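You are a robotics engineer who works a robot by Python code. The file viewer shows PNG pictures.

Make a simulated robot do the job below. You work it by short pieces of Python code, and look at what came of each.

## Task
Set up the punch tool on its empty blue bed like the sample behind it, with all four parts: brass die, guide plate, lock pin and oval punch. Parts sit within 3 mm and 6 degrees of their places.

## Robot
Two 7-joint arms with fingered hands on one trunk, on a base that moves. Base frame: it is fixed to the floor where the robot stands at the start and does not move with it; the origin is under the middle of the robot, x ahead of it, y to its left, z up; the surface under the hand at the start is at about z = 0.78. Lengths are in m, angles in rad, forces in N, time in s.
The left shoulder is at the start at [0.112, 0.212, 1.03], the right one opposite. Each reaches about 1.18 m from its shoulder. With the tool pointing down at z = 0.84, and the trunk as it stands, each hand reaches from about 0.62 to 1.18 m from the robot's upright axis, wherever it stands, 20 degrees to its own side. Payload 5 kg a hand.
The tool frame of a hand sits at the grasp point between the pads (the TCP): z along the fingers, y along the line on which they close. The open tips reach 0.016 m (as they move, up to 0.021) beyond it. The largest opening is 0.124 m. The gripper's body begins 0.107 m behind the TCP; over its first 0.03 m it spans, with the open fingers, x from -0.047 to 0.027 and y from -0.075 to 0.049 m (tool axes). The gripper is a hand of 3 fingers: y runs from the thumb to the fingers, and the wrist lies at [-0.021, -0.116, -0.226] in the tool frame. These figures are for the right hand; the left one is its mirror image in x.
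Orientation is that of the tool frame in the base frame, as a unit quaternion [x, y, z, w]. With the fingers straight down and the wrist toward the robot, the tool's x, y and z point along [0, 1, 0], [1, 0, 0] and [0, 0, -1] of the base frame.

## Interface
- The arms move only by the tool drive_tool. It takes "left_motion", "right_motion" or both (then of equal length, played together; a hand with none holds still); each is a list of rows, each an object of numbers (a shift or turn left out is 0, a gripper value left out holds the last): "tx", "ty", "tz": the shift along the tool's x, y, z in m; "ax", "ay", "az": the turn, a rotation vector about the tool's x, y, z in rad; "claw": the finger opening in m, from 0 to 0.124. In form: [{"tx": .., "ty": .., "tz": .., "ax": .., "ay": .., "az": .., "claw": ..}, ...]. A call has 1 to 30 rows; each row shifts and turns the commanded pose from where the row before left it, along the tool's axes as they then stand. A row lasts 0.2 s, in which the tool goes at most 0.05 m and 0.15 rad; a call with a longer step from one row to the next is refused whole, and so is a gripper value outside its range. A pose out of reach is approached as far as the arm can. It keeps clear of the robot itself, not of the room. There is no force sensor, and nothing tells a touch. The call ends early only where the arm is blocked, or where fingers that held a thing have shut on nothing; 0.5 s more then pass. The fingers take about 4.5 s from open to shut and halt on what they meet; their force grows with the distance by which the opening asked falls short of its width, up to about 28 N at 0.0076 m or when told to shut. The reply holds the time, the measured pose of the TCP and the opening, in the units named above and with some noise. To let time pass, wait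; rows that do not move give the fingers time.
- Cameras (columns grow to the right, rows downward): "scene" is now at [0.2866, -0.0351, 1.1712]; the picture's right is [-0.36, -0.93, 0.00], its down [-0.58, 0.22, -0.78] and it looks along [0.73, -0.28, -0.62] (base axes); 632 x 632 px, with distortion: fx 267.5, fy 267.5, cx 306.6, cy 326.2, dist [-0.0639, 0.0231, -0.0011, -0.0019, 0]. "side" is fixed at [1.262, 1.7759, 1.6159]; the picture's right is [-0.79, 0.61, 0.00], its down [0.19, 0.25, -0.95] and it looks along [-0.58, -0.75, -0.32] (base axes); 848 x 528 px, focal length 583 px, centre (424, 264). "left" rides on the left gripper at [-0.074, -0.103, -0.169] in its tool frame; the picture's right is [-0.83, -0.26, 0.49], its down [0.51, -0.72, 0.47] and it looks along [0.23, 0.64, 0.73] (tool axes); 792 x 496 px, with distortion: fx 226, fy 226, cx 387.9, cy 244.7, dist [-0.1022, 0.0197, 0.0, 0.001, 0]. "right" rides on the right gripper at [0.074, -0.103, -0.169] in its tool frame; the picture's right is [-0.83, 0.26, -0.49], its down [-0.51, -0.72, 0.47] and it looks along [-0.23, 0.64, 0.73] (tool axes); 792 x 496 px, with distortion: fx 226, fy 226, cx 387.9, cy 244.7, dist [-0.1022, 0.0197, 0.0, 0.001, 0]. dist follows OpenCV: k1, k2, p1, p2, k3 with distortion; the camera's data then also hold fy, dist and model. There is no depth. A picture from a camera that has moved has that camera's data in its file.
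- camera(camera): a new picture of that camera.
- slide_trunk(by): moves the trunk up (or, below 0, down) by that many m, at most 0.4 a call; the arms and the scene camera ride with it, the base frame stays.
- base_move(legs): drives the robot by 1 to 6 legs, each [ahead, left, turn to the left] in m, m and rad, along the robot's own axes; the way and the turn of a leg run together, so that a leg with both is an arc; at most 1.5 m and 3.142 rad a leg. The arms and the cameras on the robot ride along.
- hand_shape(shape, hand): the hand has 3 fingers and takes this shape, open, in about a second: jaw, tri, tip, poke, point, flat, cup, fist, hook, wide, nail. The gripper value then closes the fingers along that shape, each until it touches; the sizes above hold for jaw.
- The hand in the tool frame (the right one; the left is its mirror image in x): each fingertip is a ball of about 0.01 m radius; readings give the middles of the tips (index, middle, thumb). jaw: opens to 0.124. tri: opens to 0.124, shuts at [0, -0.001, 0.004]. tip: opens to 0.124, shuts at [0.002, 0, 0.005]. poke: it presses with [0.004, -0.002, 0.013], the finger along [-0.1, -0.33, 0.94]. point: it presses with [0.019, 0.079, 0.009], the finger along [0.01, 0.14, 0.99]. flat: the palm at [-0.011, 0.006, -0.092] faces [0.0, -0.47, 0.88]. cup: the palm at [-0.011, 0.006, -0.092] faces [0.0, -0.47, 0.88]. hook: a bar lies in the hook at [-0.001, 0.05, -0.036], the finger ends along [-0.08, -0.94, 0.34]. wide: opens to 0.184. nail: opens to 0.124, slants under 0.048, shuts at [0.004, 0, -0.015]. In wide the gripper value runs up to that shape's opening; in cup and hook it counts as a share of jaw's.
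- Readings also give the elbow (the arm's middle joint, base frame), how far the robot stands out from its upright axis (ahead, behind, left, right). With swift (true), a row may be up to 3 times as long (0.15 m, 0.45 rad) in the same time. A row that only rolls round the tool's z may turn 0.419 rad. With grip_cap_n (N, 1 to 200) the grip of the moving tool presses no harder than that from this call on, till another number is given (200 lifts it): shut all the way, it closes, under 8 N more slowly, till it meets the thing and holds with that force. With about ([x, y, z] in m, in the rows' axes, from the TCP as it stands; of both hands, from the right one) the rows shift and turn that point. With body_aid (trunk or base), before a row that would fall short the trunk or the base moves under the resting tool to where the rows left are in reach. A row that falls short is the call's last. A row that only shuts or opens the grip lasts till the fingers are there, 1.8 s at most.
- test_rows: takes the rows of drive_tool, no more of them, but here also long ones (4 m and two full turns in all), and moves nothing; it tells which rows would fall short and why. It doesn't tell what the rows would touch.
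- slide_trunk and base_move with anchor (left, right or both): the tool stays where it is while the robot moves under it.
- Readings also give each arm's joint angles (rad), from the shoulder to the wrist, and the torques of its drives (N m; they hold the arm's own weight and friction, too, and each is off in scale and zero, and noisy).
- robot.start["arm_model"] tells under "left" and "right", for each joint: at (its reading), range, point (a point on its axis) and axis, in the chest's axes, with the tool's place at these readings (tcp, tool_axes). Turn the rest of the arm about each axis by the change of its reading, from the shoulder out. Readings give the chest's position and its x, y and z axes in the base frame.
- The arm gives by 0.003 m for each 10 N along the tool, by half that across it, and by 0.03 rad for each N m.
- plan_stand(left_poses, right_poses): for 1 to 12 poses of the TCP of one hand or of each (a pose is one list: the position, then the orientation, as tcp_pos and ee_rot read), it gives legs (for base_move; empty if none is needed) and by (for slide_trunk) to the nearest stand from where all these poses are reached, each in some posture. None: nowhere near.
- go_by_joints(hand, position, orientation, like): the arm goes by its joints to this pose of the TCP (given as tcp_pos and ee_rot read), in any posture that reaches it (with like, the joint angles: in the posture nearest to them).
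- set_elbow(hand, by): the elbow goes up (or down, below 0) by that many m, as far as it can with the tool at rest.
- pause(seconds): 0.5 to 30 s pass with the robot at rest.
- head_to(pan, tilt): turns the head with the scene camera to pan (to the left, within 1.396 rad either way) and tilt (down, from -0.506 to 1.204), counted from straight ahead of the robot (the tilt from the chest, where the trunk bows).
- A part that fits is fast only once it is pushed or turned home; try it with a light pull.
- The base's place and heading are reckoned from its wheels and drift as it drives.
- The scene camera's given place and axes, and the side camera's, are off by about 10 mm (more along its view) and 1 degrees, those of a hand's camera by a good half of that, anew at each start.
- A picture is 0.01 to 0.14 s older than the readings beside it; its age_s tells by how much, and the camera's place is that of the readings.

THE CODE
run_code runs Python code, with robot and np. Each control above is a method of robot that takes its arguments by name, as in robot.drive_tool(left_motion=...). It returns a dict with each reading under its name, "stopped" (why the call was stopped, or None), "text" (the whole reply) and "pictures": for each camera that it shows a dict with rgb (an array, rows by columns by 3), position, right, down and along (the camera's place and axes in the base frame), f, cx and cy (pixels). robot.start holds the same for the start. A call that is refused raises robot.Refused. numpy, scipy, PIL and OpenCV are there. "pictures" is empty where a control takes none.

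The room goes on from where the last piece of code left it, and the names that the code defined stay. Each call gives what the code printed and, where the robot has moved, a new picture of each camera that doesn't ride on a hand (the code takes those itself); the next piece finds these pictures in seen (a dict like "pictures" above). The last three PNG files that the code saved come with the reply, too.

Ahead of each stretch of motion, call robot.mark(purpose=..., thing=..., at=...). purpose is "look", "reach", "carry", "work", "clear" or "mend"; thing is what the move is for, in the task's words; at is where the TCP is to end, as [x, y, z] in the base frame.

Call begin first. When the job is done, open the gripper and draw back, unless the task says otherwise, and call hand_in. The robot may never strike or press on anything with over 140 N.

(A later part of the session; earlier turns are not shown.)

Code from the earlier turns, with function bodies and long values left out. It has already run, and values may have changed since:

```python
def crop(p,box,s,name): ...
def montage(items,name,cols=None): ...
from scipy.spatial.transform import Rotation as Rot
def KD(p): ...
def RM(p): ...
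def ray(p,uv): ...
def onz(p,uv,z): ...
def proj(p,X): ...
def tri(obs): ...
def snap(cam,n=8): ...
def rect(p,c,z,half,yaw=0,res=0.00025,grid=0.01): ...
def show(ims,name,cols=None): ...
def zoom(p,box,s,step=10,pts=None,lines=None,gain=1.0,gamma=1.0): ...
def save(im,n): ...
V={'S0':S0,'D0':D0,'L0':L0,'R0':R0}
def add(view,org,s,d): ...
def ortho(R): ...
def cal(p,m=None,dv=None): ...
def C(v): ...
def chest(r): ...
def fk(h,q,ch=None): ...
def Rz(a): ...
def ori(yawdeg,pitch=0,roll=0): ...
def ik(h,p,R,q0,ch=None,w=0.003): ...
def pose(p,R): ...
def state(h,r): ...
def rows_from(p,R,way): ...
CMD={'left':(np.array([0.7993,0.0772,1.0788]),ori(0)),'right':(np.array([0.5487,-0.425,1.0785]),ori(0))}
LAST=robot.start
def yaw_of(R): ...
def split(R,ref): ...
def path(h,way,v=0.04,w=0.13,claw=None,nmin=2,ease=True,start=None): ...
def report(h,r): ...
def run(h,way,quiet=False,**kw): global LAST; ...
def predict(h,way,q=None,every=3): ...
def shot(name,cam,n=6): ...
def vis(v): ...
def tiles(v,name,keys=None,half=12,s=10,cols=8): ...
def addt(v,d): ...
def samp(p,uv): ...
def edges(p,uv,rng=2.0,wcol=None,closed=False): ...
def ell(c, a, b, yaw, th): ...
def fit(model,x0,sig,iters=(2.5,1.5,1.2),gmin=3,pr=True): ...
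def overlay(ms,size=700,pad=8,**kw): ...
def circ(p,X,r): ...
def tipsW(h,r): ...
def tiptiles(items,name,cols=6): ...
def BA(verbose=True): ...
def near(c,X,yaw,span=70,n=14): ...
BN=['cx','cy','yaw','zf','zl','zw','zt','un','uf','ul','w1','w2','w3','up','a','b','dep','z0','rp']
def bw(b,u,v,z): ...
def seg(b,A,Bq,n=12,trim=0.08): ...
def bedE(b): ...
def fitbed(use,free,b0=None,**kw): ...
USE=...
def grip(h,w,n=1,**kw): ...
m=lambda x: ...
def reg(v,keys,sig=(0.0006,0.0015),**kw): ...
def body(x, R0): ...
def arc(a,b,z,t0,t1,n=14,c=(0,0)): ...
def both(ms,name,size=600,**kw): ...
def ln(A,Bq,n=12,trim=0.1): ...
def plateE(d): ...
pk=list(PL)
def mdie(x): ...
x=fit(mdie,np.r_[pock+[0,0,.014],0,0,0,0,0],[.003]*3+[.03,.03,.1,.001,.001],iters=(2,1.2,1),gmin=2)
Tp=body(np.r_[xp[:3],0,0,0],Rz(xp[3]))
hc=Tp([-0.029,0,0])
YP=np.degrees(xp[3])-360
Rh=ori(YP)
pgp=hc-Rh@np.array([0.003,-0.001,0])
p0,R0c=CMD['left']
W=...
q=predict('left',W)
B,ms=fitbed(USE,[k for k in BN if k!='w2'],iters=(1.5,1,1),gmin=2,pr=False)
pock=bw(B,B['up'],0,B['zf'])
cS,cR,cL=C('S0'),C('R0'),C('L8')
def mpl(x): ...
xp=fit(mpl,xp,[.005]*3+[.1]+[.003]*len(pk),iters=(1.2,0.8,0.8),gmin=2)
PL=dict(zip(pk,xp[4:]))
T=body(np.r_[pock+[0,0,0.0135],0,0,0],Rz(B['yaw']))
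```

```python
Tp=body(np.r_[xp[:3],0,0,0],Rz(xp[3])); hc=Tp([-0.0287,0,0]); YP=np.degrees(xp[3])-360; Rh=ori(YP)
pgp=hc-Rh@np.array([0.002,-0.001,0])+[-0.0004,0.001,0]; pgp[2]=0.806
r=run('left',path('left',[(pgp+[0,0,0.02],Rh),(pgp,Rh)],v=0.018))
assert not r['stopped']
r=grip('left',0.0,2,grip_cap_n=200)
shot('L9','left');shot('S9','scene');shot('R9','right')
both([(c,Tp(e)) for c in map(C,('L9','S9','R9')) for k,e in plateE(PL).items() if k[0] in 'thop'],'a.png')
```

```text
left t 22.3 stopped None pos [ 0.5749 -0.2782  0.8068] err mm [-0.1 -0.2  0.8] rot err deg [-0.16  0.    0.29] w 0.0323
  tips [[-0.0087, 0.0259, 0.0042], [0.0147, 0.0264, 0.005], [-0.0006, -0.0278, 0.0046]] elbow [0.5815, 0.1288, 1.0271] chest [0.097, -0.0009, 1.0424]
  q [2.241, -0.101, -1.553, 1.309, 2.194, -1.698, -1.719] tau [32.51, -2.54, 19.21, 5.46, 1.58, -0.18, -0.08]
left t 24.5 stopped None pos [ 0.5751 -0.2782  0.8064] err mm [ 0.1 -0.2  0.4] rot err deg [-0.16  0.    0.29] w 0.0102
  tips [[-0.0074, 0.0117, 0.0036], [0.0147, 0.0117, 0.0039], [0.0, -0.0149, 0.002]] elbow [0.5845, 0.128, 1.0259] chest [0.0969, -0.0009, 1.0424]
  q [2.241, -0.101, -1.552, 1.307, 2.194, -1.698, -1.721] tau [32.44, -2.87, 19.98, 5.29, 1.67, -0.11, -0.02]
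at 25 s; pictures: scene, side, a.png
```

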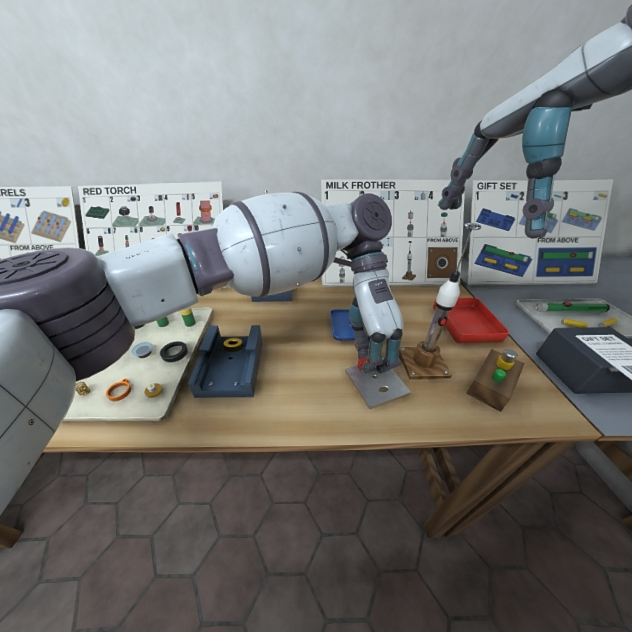

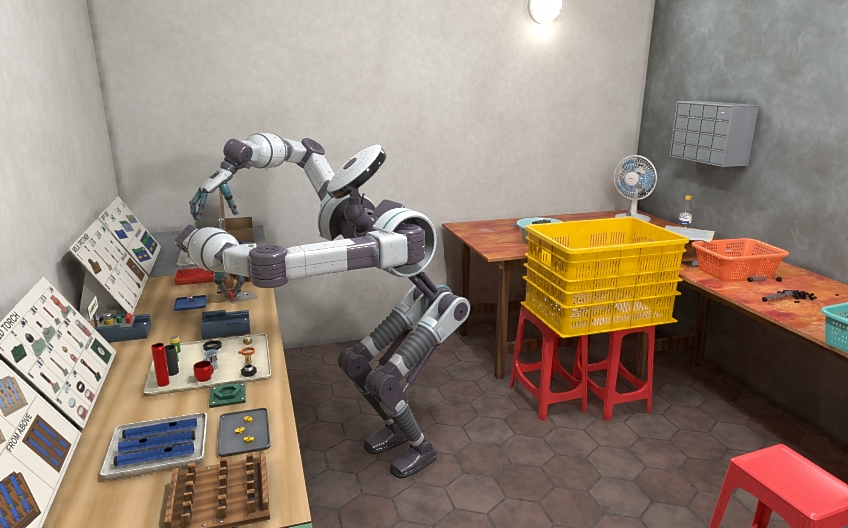

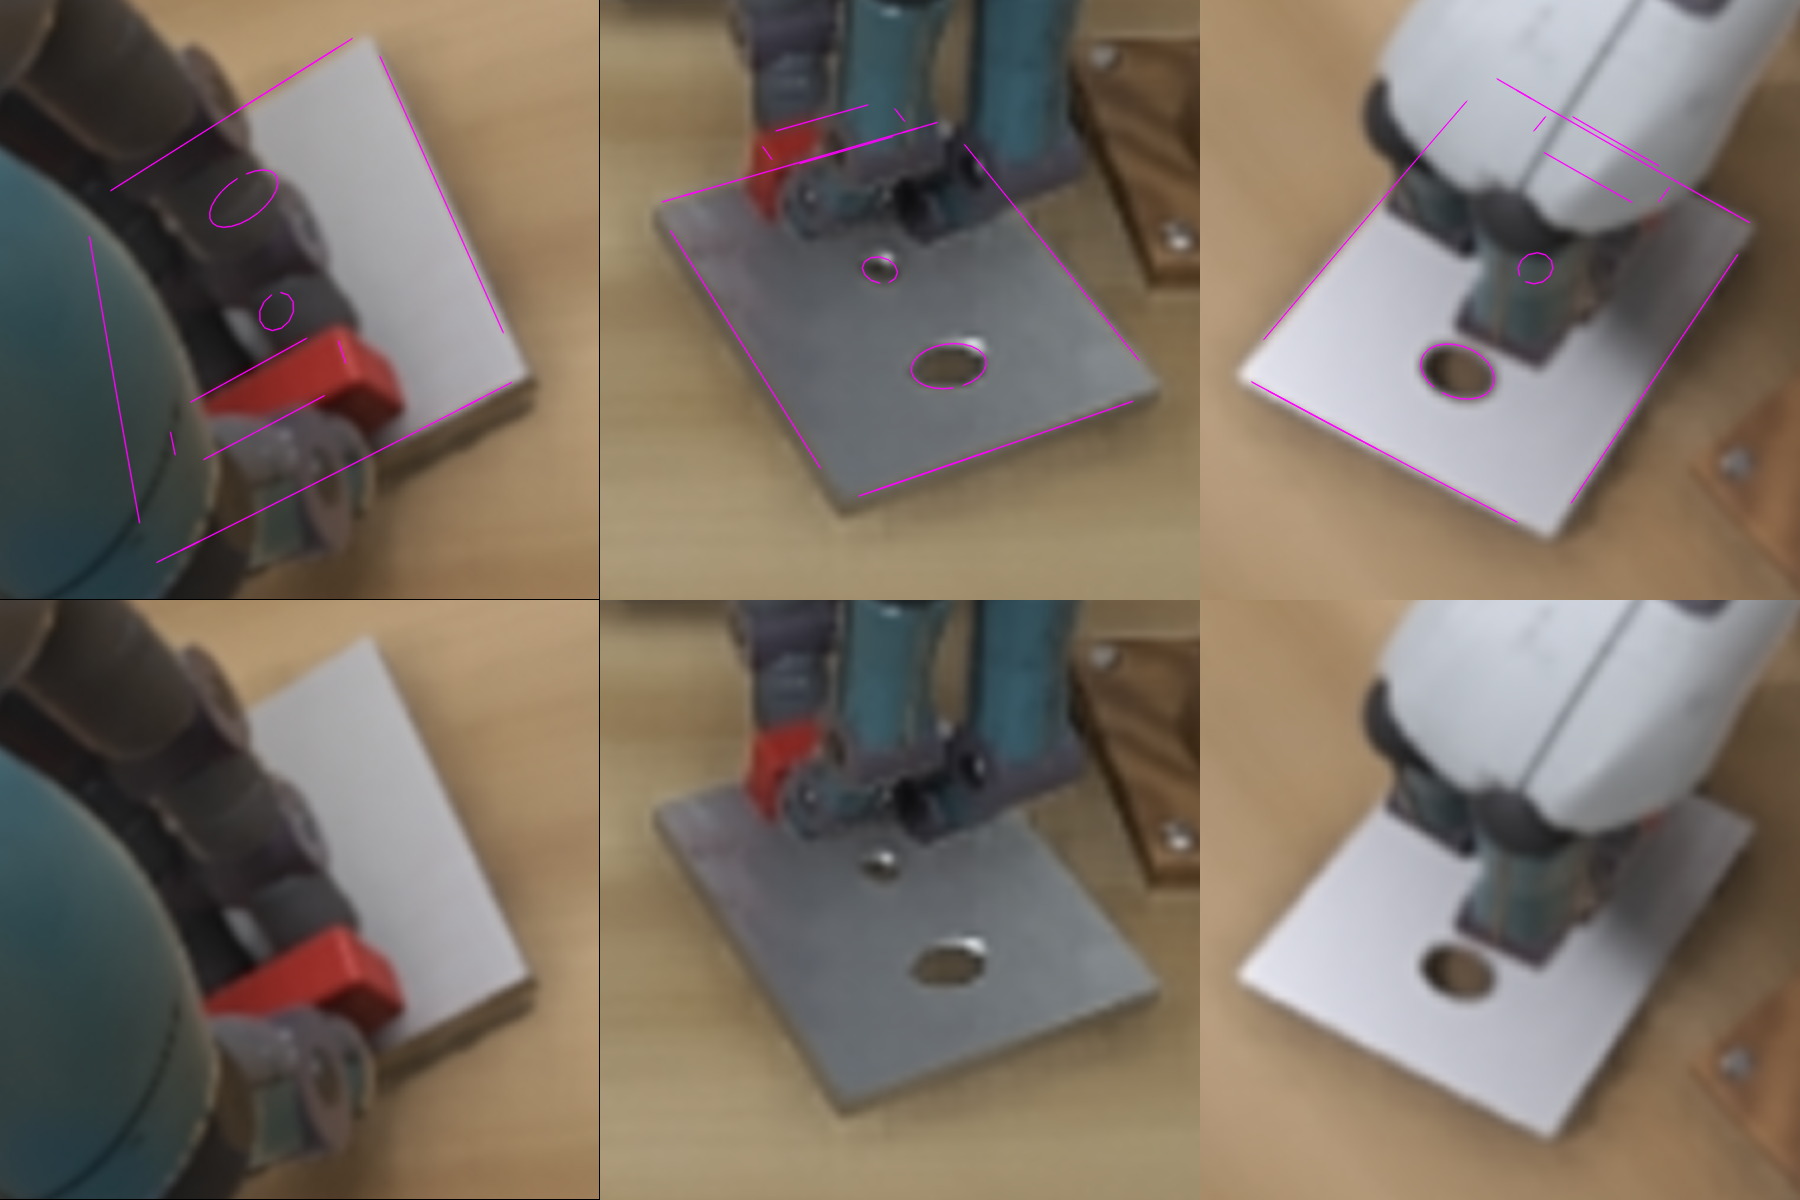

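```python
robot.mark(purpose='carry',thing='guide plate',at=[0.602,0.001,0.84])
r=run('left',path('left',[(pgp+[0,0.003,0.035],Rh)],v=0.015))
shot('L10','left');shot('S10','scene');shot('R10','right')
def fitpl(use,X,Rm,iters=(3,2,1.2,0.8),sig=(.004,.08)):
    cs={v:C(v) for v in use}; E=plateE(PL)
    def m(x):
        T=body(x,Rm); return [(cs[v],T(E[k])) for v in use for k in use[v].split()]
    x=fit(m,np.r_[X,0,0,0],[sig[0]]*3+[sig[1]]*3,iters=iters,gmin=2)
    Rn=Rot.from_rotvec(x[3:]).as_matrix()@Rm
    print('plate',x[:3],'yaw,pitch(+ = far end down),roll',Rot.from_matrix(Rn).as_euler('ZYX',degrees=True))
    return x[:3],Rn,m(x)
X,Rm,ms=fitpl({'L10':'tR tNR tFR','S10':'tL tR tF tNR','R10':'tL tR tF oval'},xp[:3]+[0,0.003,0.035],Rz(xp[3]))
both(ms,'a.png')
```

```text
left t 25.9 stopped None pos [ 0.5762 -0.2745  0.8408] err mm [ 1.2  0.5 -0.2] rot err deg [-0.24 -0.08  0.29] w 0.0099
  tips [[-0.0067, 0.012, 0.0039], [0.0147, 0.0131, 0.0054], [0.0, -0.0149, 0.002]] elbow [0.5857, 0.1301, 1.0474] chest [0.0962, 0.0, 1.0436]
  q [2.278, -0.096, -1.522, 1.314, 2.224, -1.724, -1.698] tau [33.79, -2.6, 20.48, 5.12, 1.88, -0.34, -0.03]
fit [ 0.5482 -0.2775  0.8237 -0.0131 -0.065   0.0203] 
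 sd [0.0001 0.0001 0.0002 0.0048 0.0031 0.0024] rms px 0.22
plate [ 0.5482 -0.2775  0.8237] yaw,pitch(+ = far end down),roll [178.9488   3.744    0.6424]
at 26 s; pictures: scene, side, a.png
```

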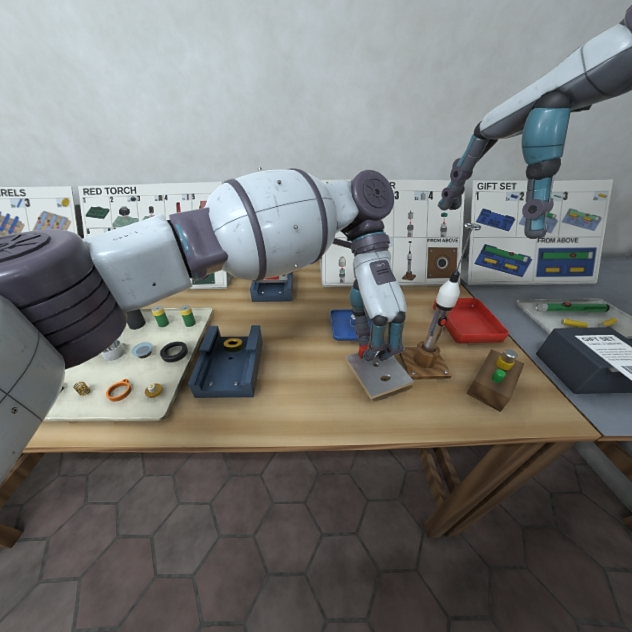

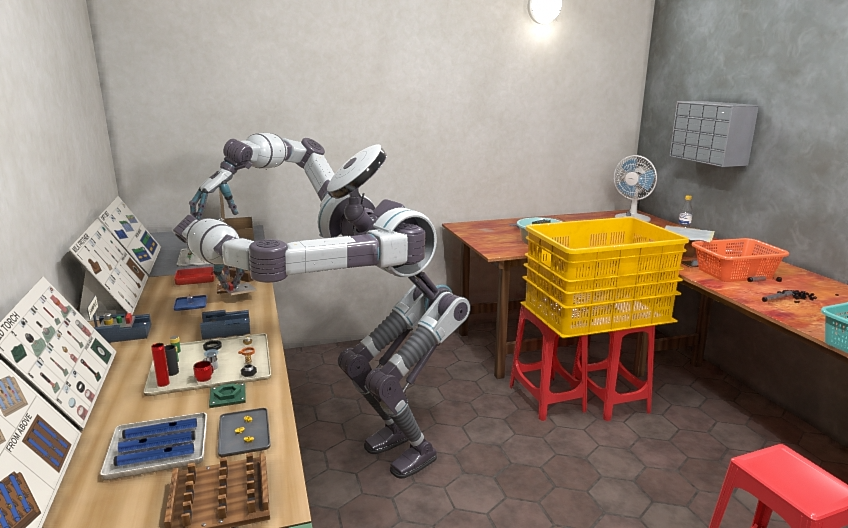

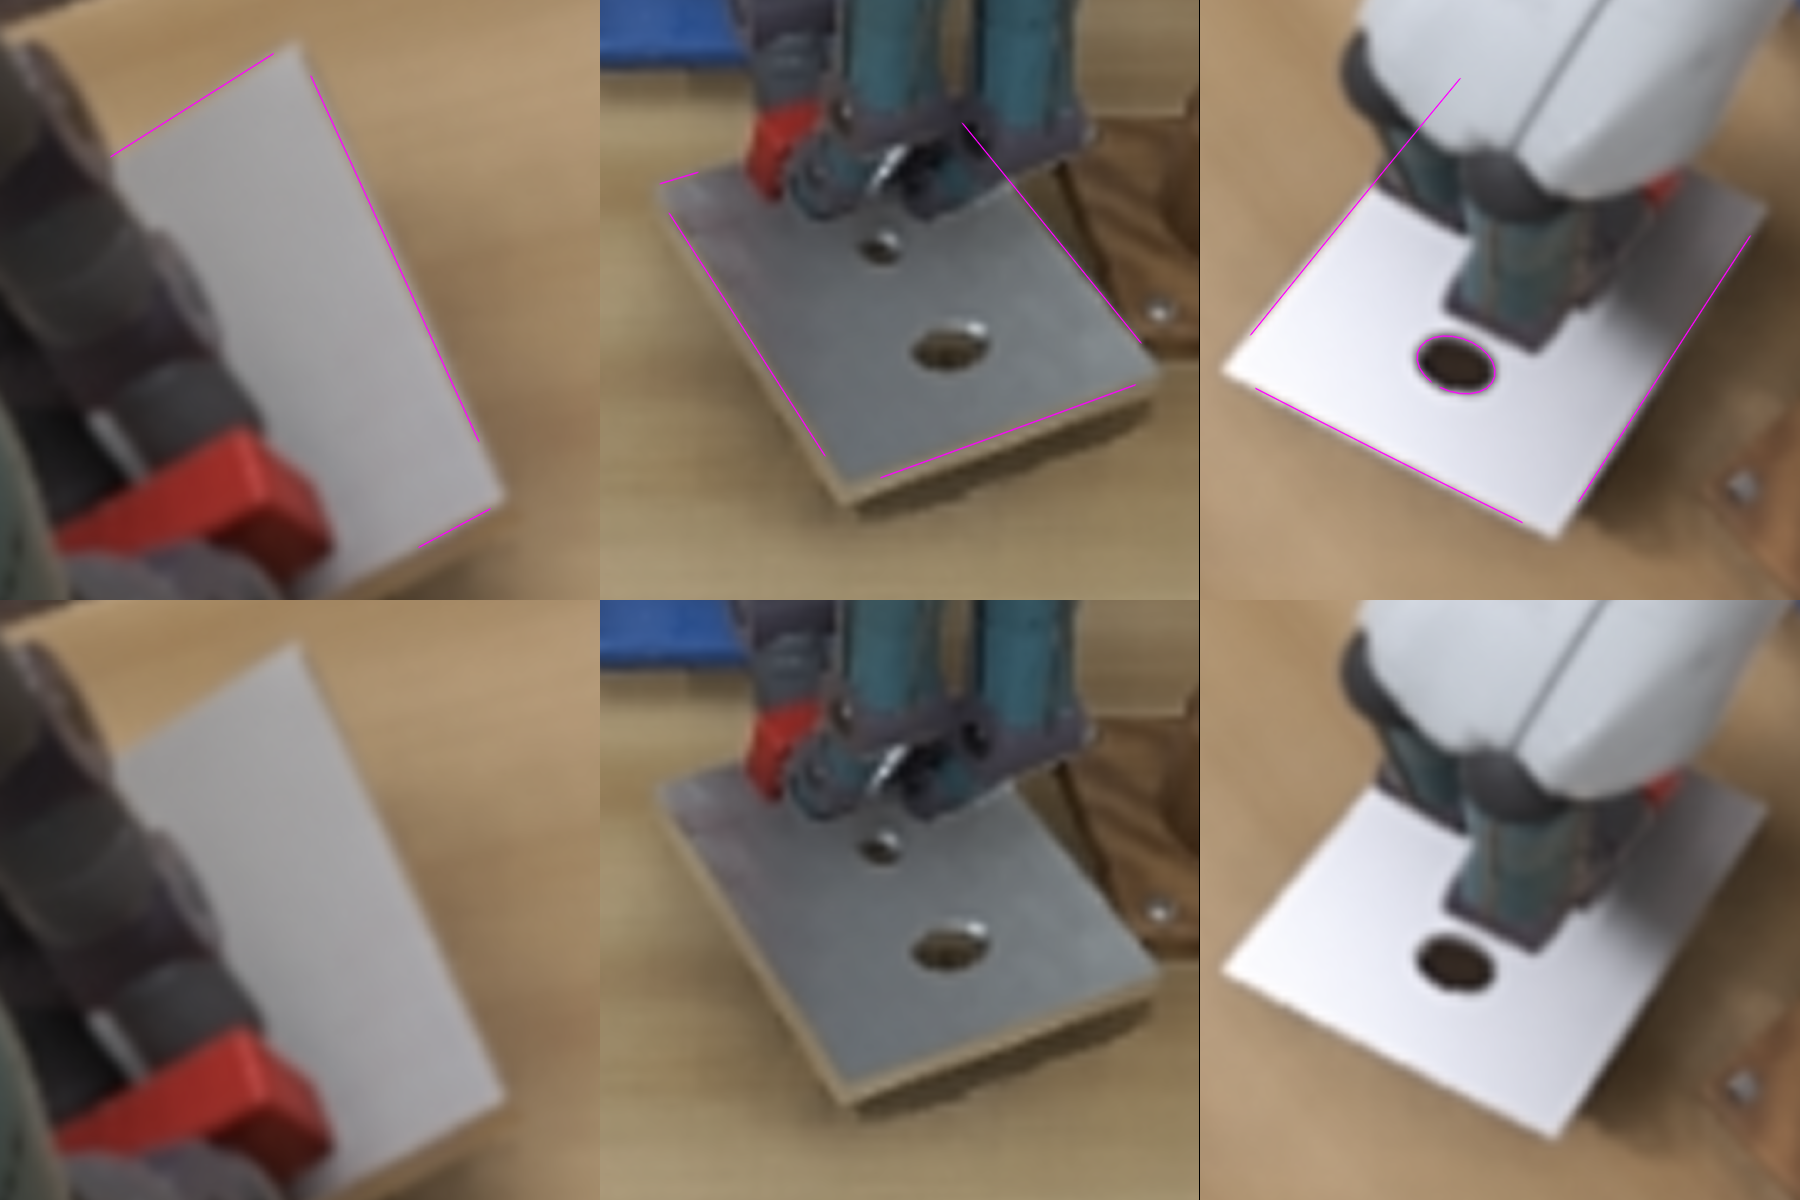

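```python
p,R=state('left',LAST); plT=R.T@(X-p); plR=R.T@Rm
def tool_for(Xo,Ro,oT,oR):
    Rt=Ro@oR.T; return np.array(Xo)-Rt@oT,Rt
pt,Rt=tool_for(bw(B,-0.071,0,0.843),Rz(B['yaw']),plT,plR); print(pt,yaw_of(Rt))
e=split(Rt,0)[1]
def ot(y,f): return ori(y)@Rot.from_rotvec(e*f).as_matrix()
W=path('left',[([0.58,-0.22,0.868],ot(-160,.2)),([0.59,-0.115,0.88],ot(-100,.6)),([0.598,-0.015,0.876],ot(-33,1)),(pt,Rt)],w=0.135)
print(len(W)); t=robot.test_rows(left_motion=rows_from(*CMD['left'],W+[(pt-[0,0,0.02],Rt)]))['text']; print(t); assert 'every row' in t
r=run('left',W)
shot('L11','left');shot('S11','scene');shot('R11','right');shot('D11','side')
p,R=state('left',LAST); T=body(np.r_[p+R@plT,0,0,0],R@plR)
both([(c,e) for c in map(C,('L11','S11','R11')) for e in [T(e) for k,e in plateE(PL).items() if k[0] in 'top']+[bedE(B)[k] for k in 'topOL topOR topIL topIR topFL topFR topNL topNR walOR botR'.split()]],'a.png',660,gamma=0.8)
```

```text
[0.5982 0.0012 0.8583] -21.925036363860244
23
every row is in reach
left fingertips at the last pose, as now bent (base frame): [[0.608, -0.01, 0.835], [0.617, 0.01, 0.834], [0.585, 0.007, 0.835]]
left t 30.9 stopped None pos [0.6007 0.0013 0.8596] err mm [2.5 0.1 1.3] rot err deg [-0.27  0.02  0.23] w 0.0087
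  tips [[-0.0067, 0.012, 0.0039], [0.0161, 0.0124, 0.0051], [0.0022, -0.0149, 0.0027]] elbow [0.4676, 0.5074, 1.1569] chest [0.0961, 0.0001, 1.044]
  q [2.616, 0.737, -1.827, 2.396, 1.031, -1.187, 1.447] tau [26.18, -5.1, 17.67, 1.18, -0.75, 0.5, 0.04]
at 31 s; pictures: scene, side, a.png
```

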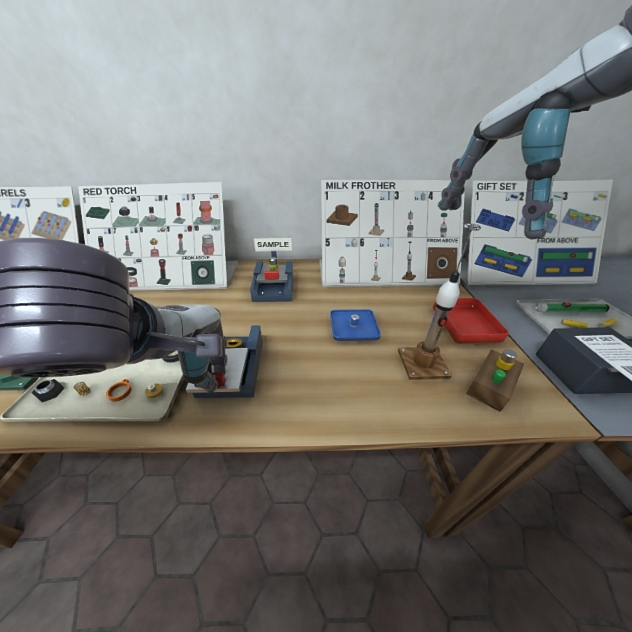

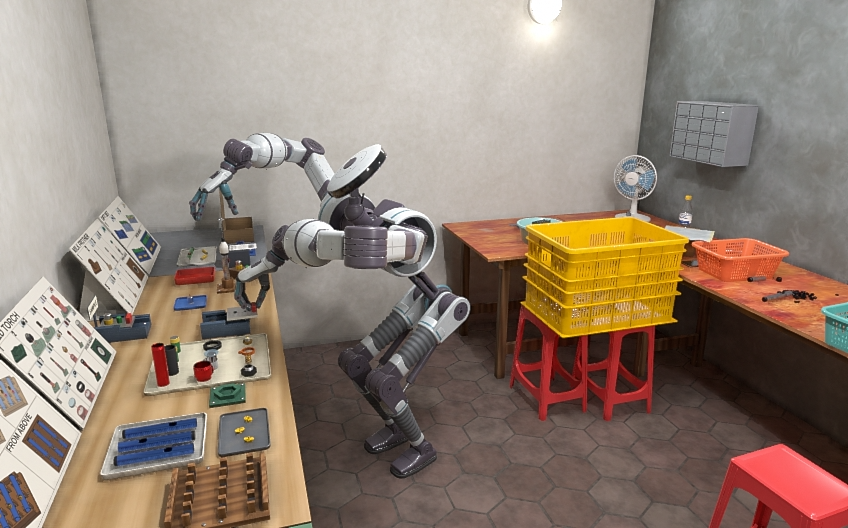

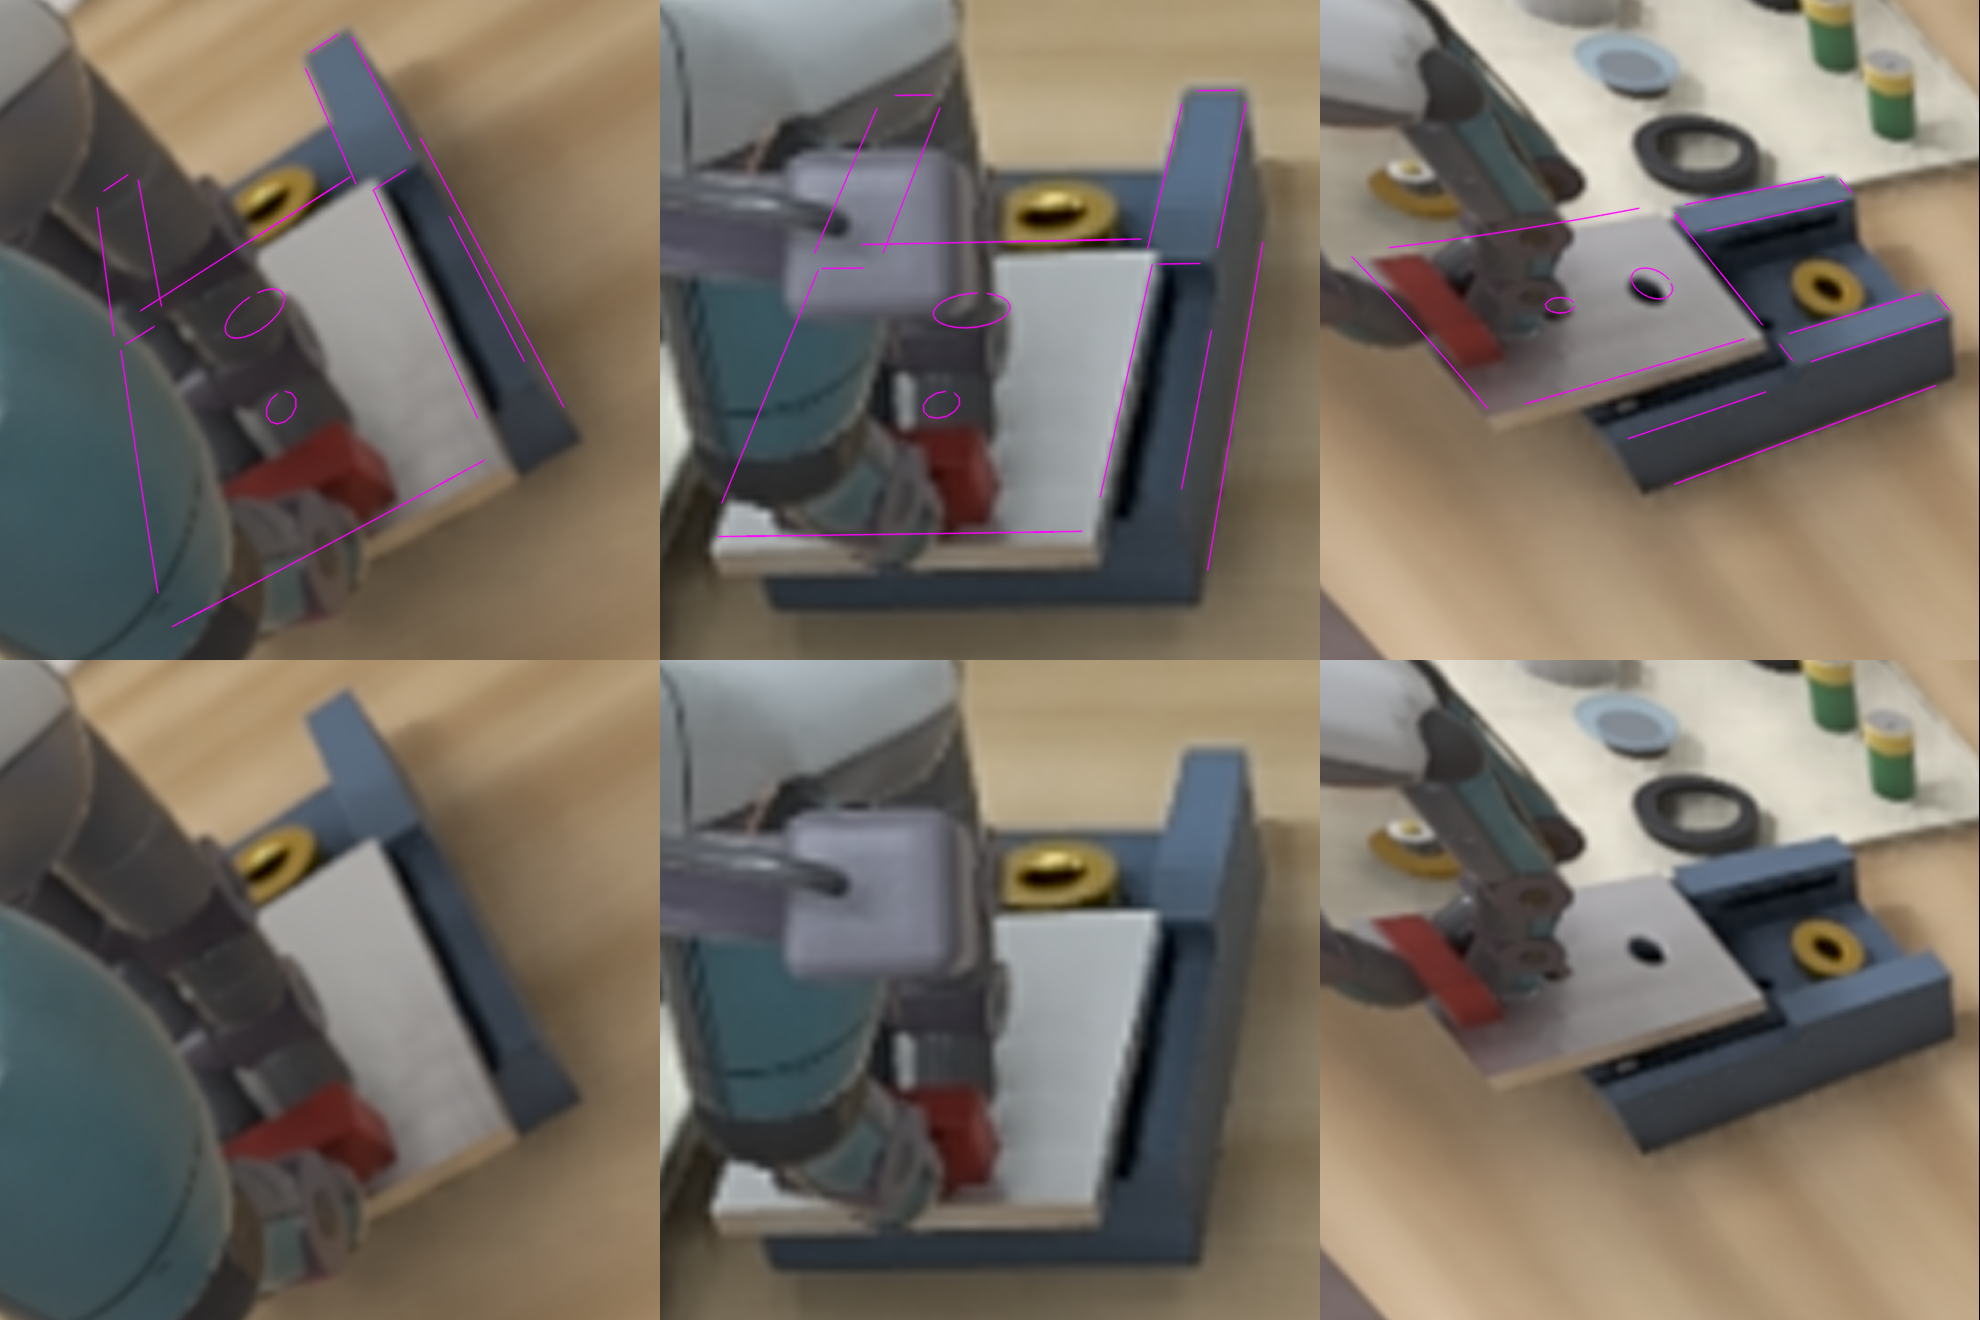

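```python
reg('L11','topOR topIR topFR topNR botR',sig=(0.001,0.002));reg('S11','topOR topFR topNR botN botR');reg('R11','topOR topFR topOL topFL walOR botR')
def tob(X):
    d=np.array(X)-[B['cx'],B['cy'],0]; return d@Rz(B['yaw'])
def fitpl(use,X,Rm,iters=(2,1.2,0.8,0.8),sig=(.004,.05)):
    cs={v:C(v) for v in use}; E=plateE(PL); g=type('o',(),PL)
    E['tLF']=ln((0.03,g.w,0),(g.uf,g.w,0),5); E['tFRR']=ln((g.uf,-g.w,0),(g.uf,-0.01,0),8)
    def m(x):
        T=body(x,Rm); return [(cs[v],T(E[k]),(0,0,1) if k[0]=='t' else None) for v in use for k in use[v].split()]
    x=fit(m,np.r_[X,0,0,0],[sig[0]]*3+[sig[1]]*3,iters=iters,gmin=2)
    Rn=Rot.from_rotvec(x[3:]).as_matrix()@Rm
    print('plate in bed frame',tob(x[:3]),'yaw,pitch(+ = far end down),roll',Rot.from_matrix(Rz(-B['yaw'])@Rn).as_euler('ZYX',degrees=True))
    return x[:3],Rn,m(x)
X,Rm,ms=fitpl({'L11':'tR tNR tFRR','S11':'tR tFRR tNR tNL bNR','R11':'tLF tR tF tNR oval'},p+R@plT+[-0.002,0,-0.001],R@plR)
both(ms,'a.png'); print(R.T@(X-p),plT)
show([rect(C(v),bw(B,-0.03,0,0),0.8185,0.07,B['yaw'],0.00015) for v in ('L0','L4')],'b.png')
```

```text
L11 dv [-0.25  0.17  0.09 -0.51 -1.1  -1.21] rms 0.26
S11 dv [-0.03  0.21  0.31 -0.88  0.15  0.5 ] rms 0.18
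R11 dv [ 0.04  0.13  0.12  0.37  0.18 -0.23] rms 0.21
fit [ 0.6266 -0.006   0.8415 -0.0147  0.0076 -0.0048] 
 sd [0.0001 0.0001 0.0002 0.0034 0.0024 0.0024] rms px 0.2
plate in bed frame [-0.0709  0.0002  0.8415] yaw,pitch(+ = far end down),roll [-0.0429  0.0321 -1.2048]
[0.003  0.0255 0.0198] [0.0039 0.0279 0.0171]
at 31 s; pictures: a.png, b.png
```

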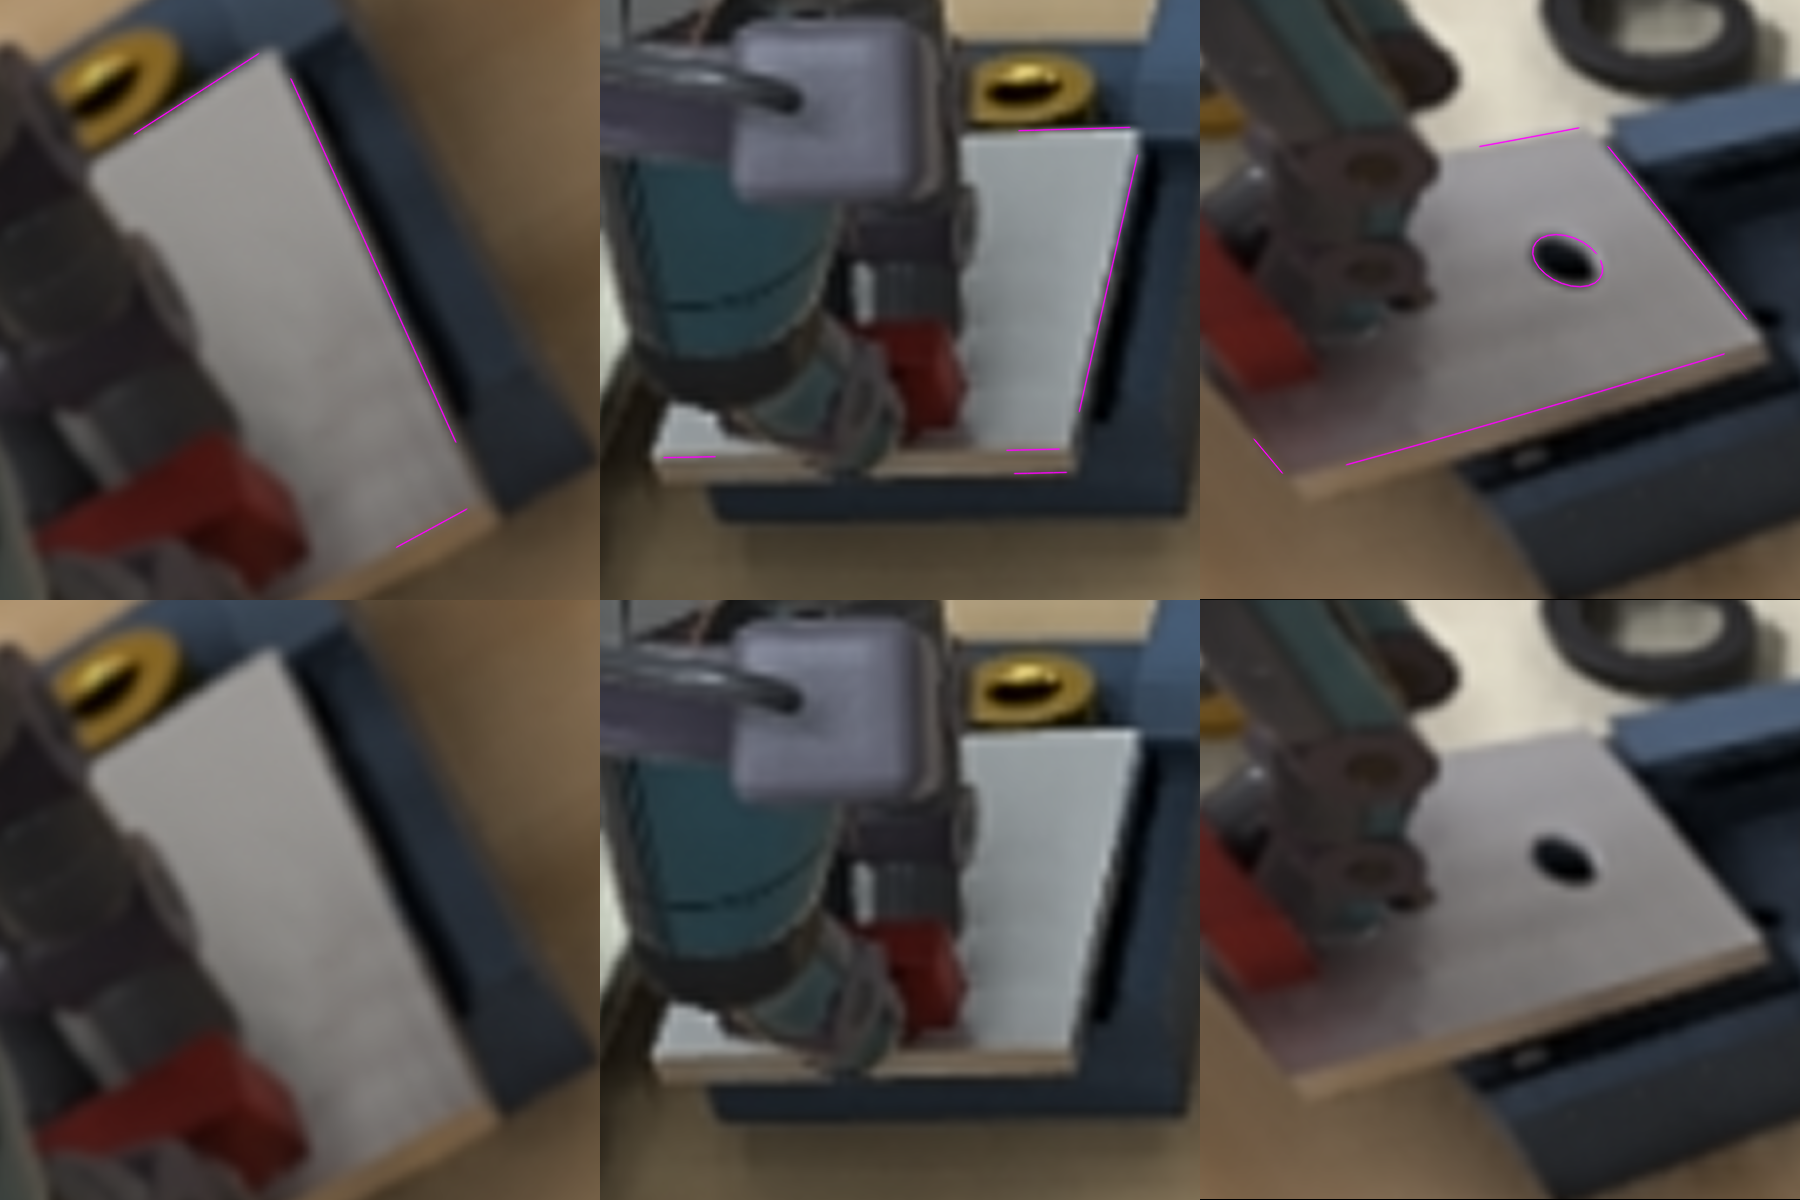

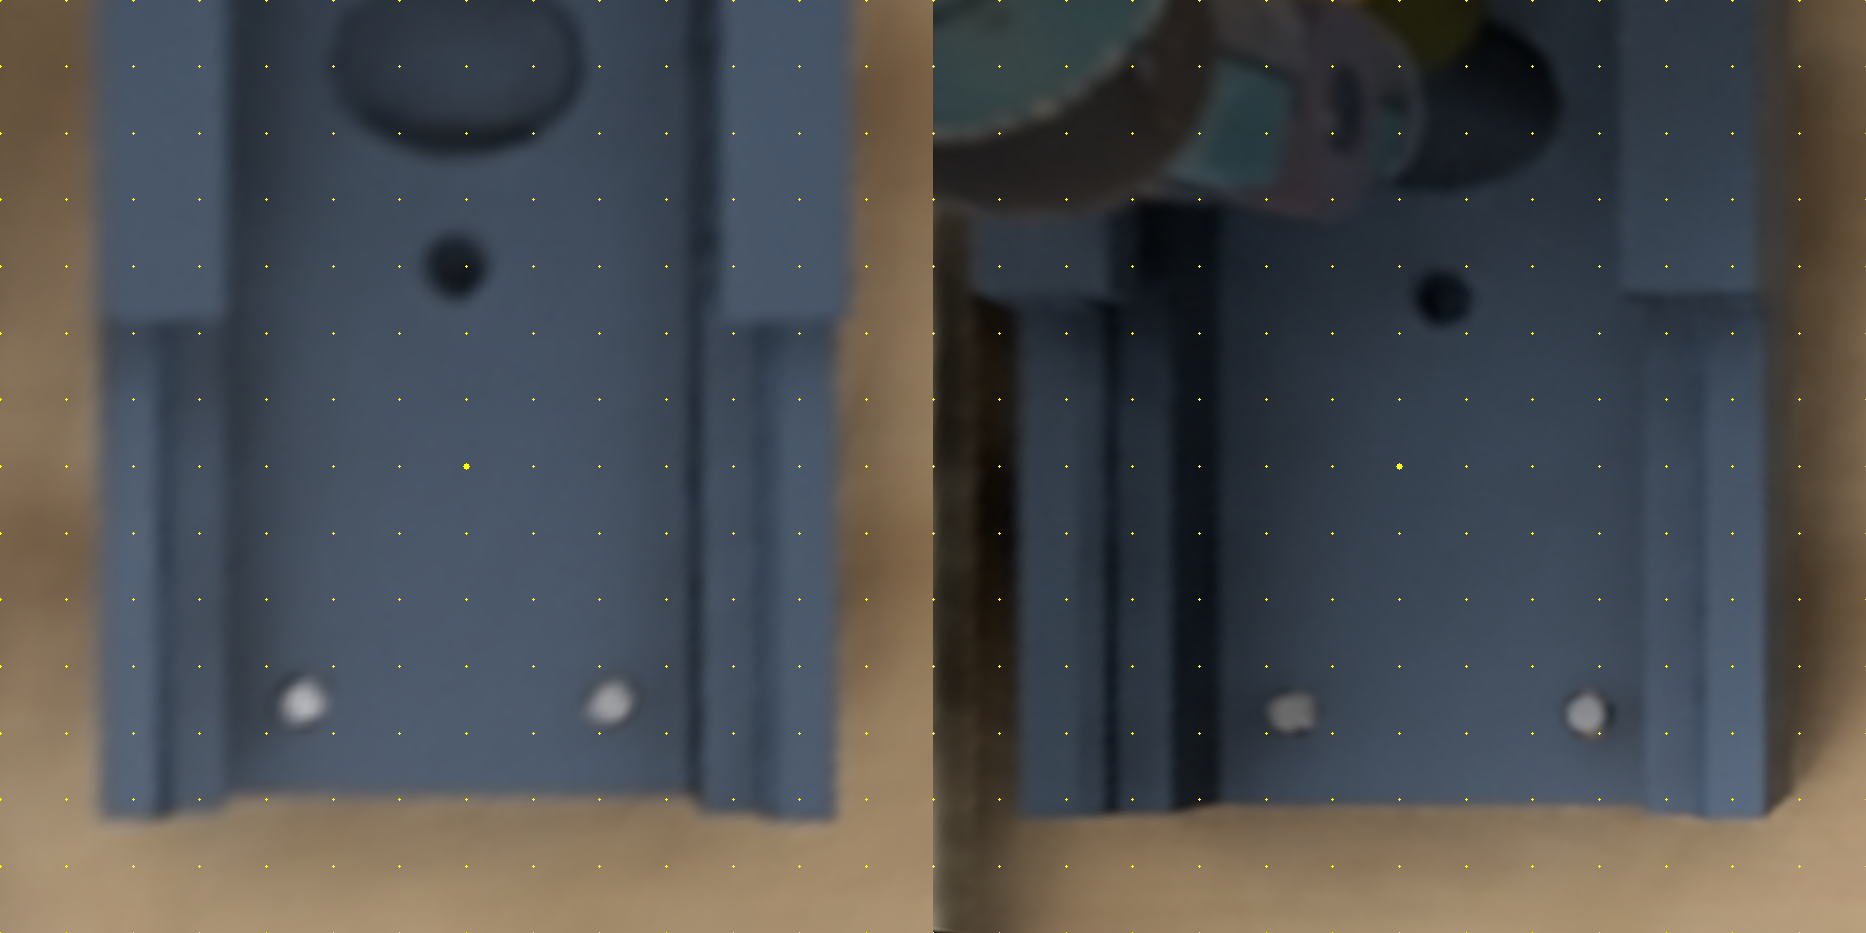

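```python
MT={}
for h,v in (('left','L0'),('right','R0')):
    p_,R_=state(h,robot.start); MT[h]=(R_.T@(V[v]['position']-p_),R_.T@ortho(RM(V[v])))
def toolpose(v,usedv=True):
    q=V[v]; c=cal(q,np.zeros(6),q.get('dv') if usedv else None); t,Rc=MT[q['cam']]; R_=RM(c)@Rc.T; return c['position']-R_@t,R_
for v in ('L10','L11'): print(v,toolpose(v,False)[0],V[v]['last']['left_tcp_pos'])
def shift_obj(h,X,Rm,Xn,Rn):
    p0,R0c=CMD[h]; dR=Rn@Rm.T; return np.array(Xn)+dR@(p0-X),dR@R0c
Rn=Rz(B['yaw'])@Rot.from_rotvec([np.radians(-0.4),0,0]).as_matrix()
W=path('left',[shift_obj('left',X,Rm,bw(B,-0.0705,0,0.833),Rn),shift_obj('left',X,Rm,bw(B,-0.070,0,0.8238),Rn)],v=0.008)
r=run('left',W)
def look_plate(n,use=None):
    global X,Rm
    a,b,c=f'L{n}',f'S{n}',f'R{n}'
    shot(b,'scene');shot(c,'right');shot(a,'left')
    reg(a,'topOR topIR topFR topNR botR',sig=(0.001,0.002));reg(b,'topOR topFR topNR botN botR');reg(c,'topOR topFR topOL topFL walOR botR')
    X,Rm,ms=fitpl(use or {a:'tR tNR tFRR',b:'tR tFRR tNR tNL',c:'tLF tF tNR oval'},X,Rm)
    both(ms,'a.png',660,pad=15,gamma=0.8)
X,Rm=bw(B,-0.070,0,0.8238),Rn
look_plate(12)
```

```text
L10 [ 0.5751 -0.2741  0.8412] [0.5762, -0.2745, 0.8408]
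L11 [0.598  0.0003 0.8593] [0.6007, 0.0013, 0.8596]
left t 32.2 stopped None pos [0.5999 0.0003 0.8404] err mm [ 1.  -0.1 -0.2] rot err deg [-0.21  0.19  0.05] w 0.0101
  tips [[-0.0067, 0.012, 0.0039], [0.0152, 0.0128, 0.0036], [0.0014, -0.0147, 0.0024]] elbow [0.4779, 0.5036, 1.1487] chest [0.0961, 0.0, 1.044]
  q [2.587, 0.723, -1.843, 2.396, 0.986, -1.199, 1.461] tau [25.65, -4.5, 17.75, 2.6, -0.57, 0.39, -0.01]
L12 dv [-0.02 -0.27 -0.13  0.12 -1.01 -0.91] rms 0.23
S12 dv [-0.04  0.11  0.4  -0.66  0.09  0.27] rms 0.21
R12 dv [ 0.04  0.08  0.12  0.54  0.31 -0.14] rms 0.16
fit [ 0.6277 -0.0068  0.8248  0.0017  0.0027 -0.0128] 
 sd [0.0002 0.0001 0.0002 0.0038 0.0029 0.0027] rms px 0.21
plate in bed frame [-0.0697 -0.0002  0.8248] yaw,pitch(+ = far end down),roll [-0.7325  0.1766 -0.3661]
at 32 s; pictures: scene, side, a.png
```

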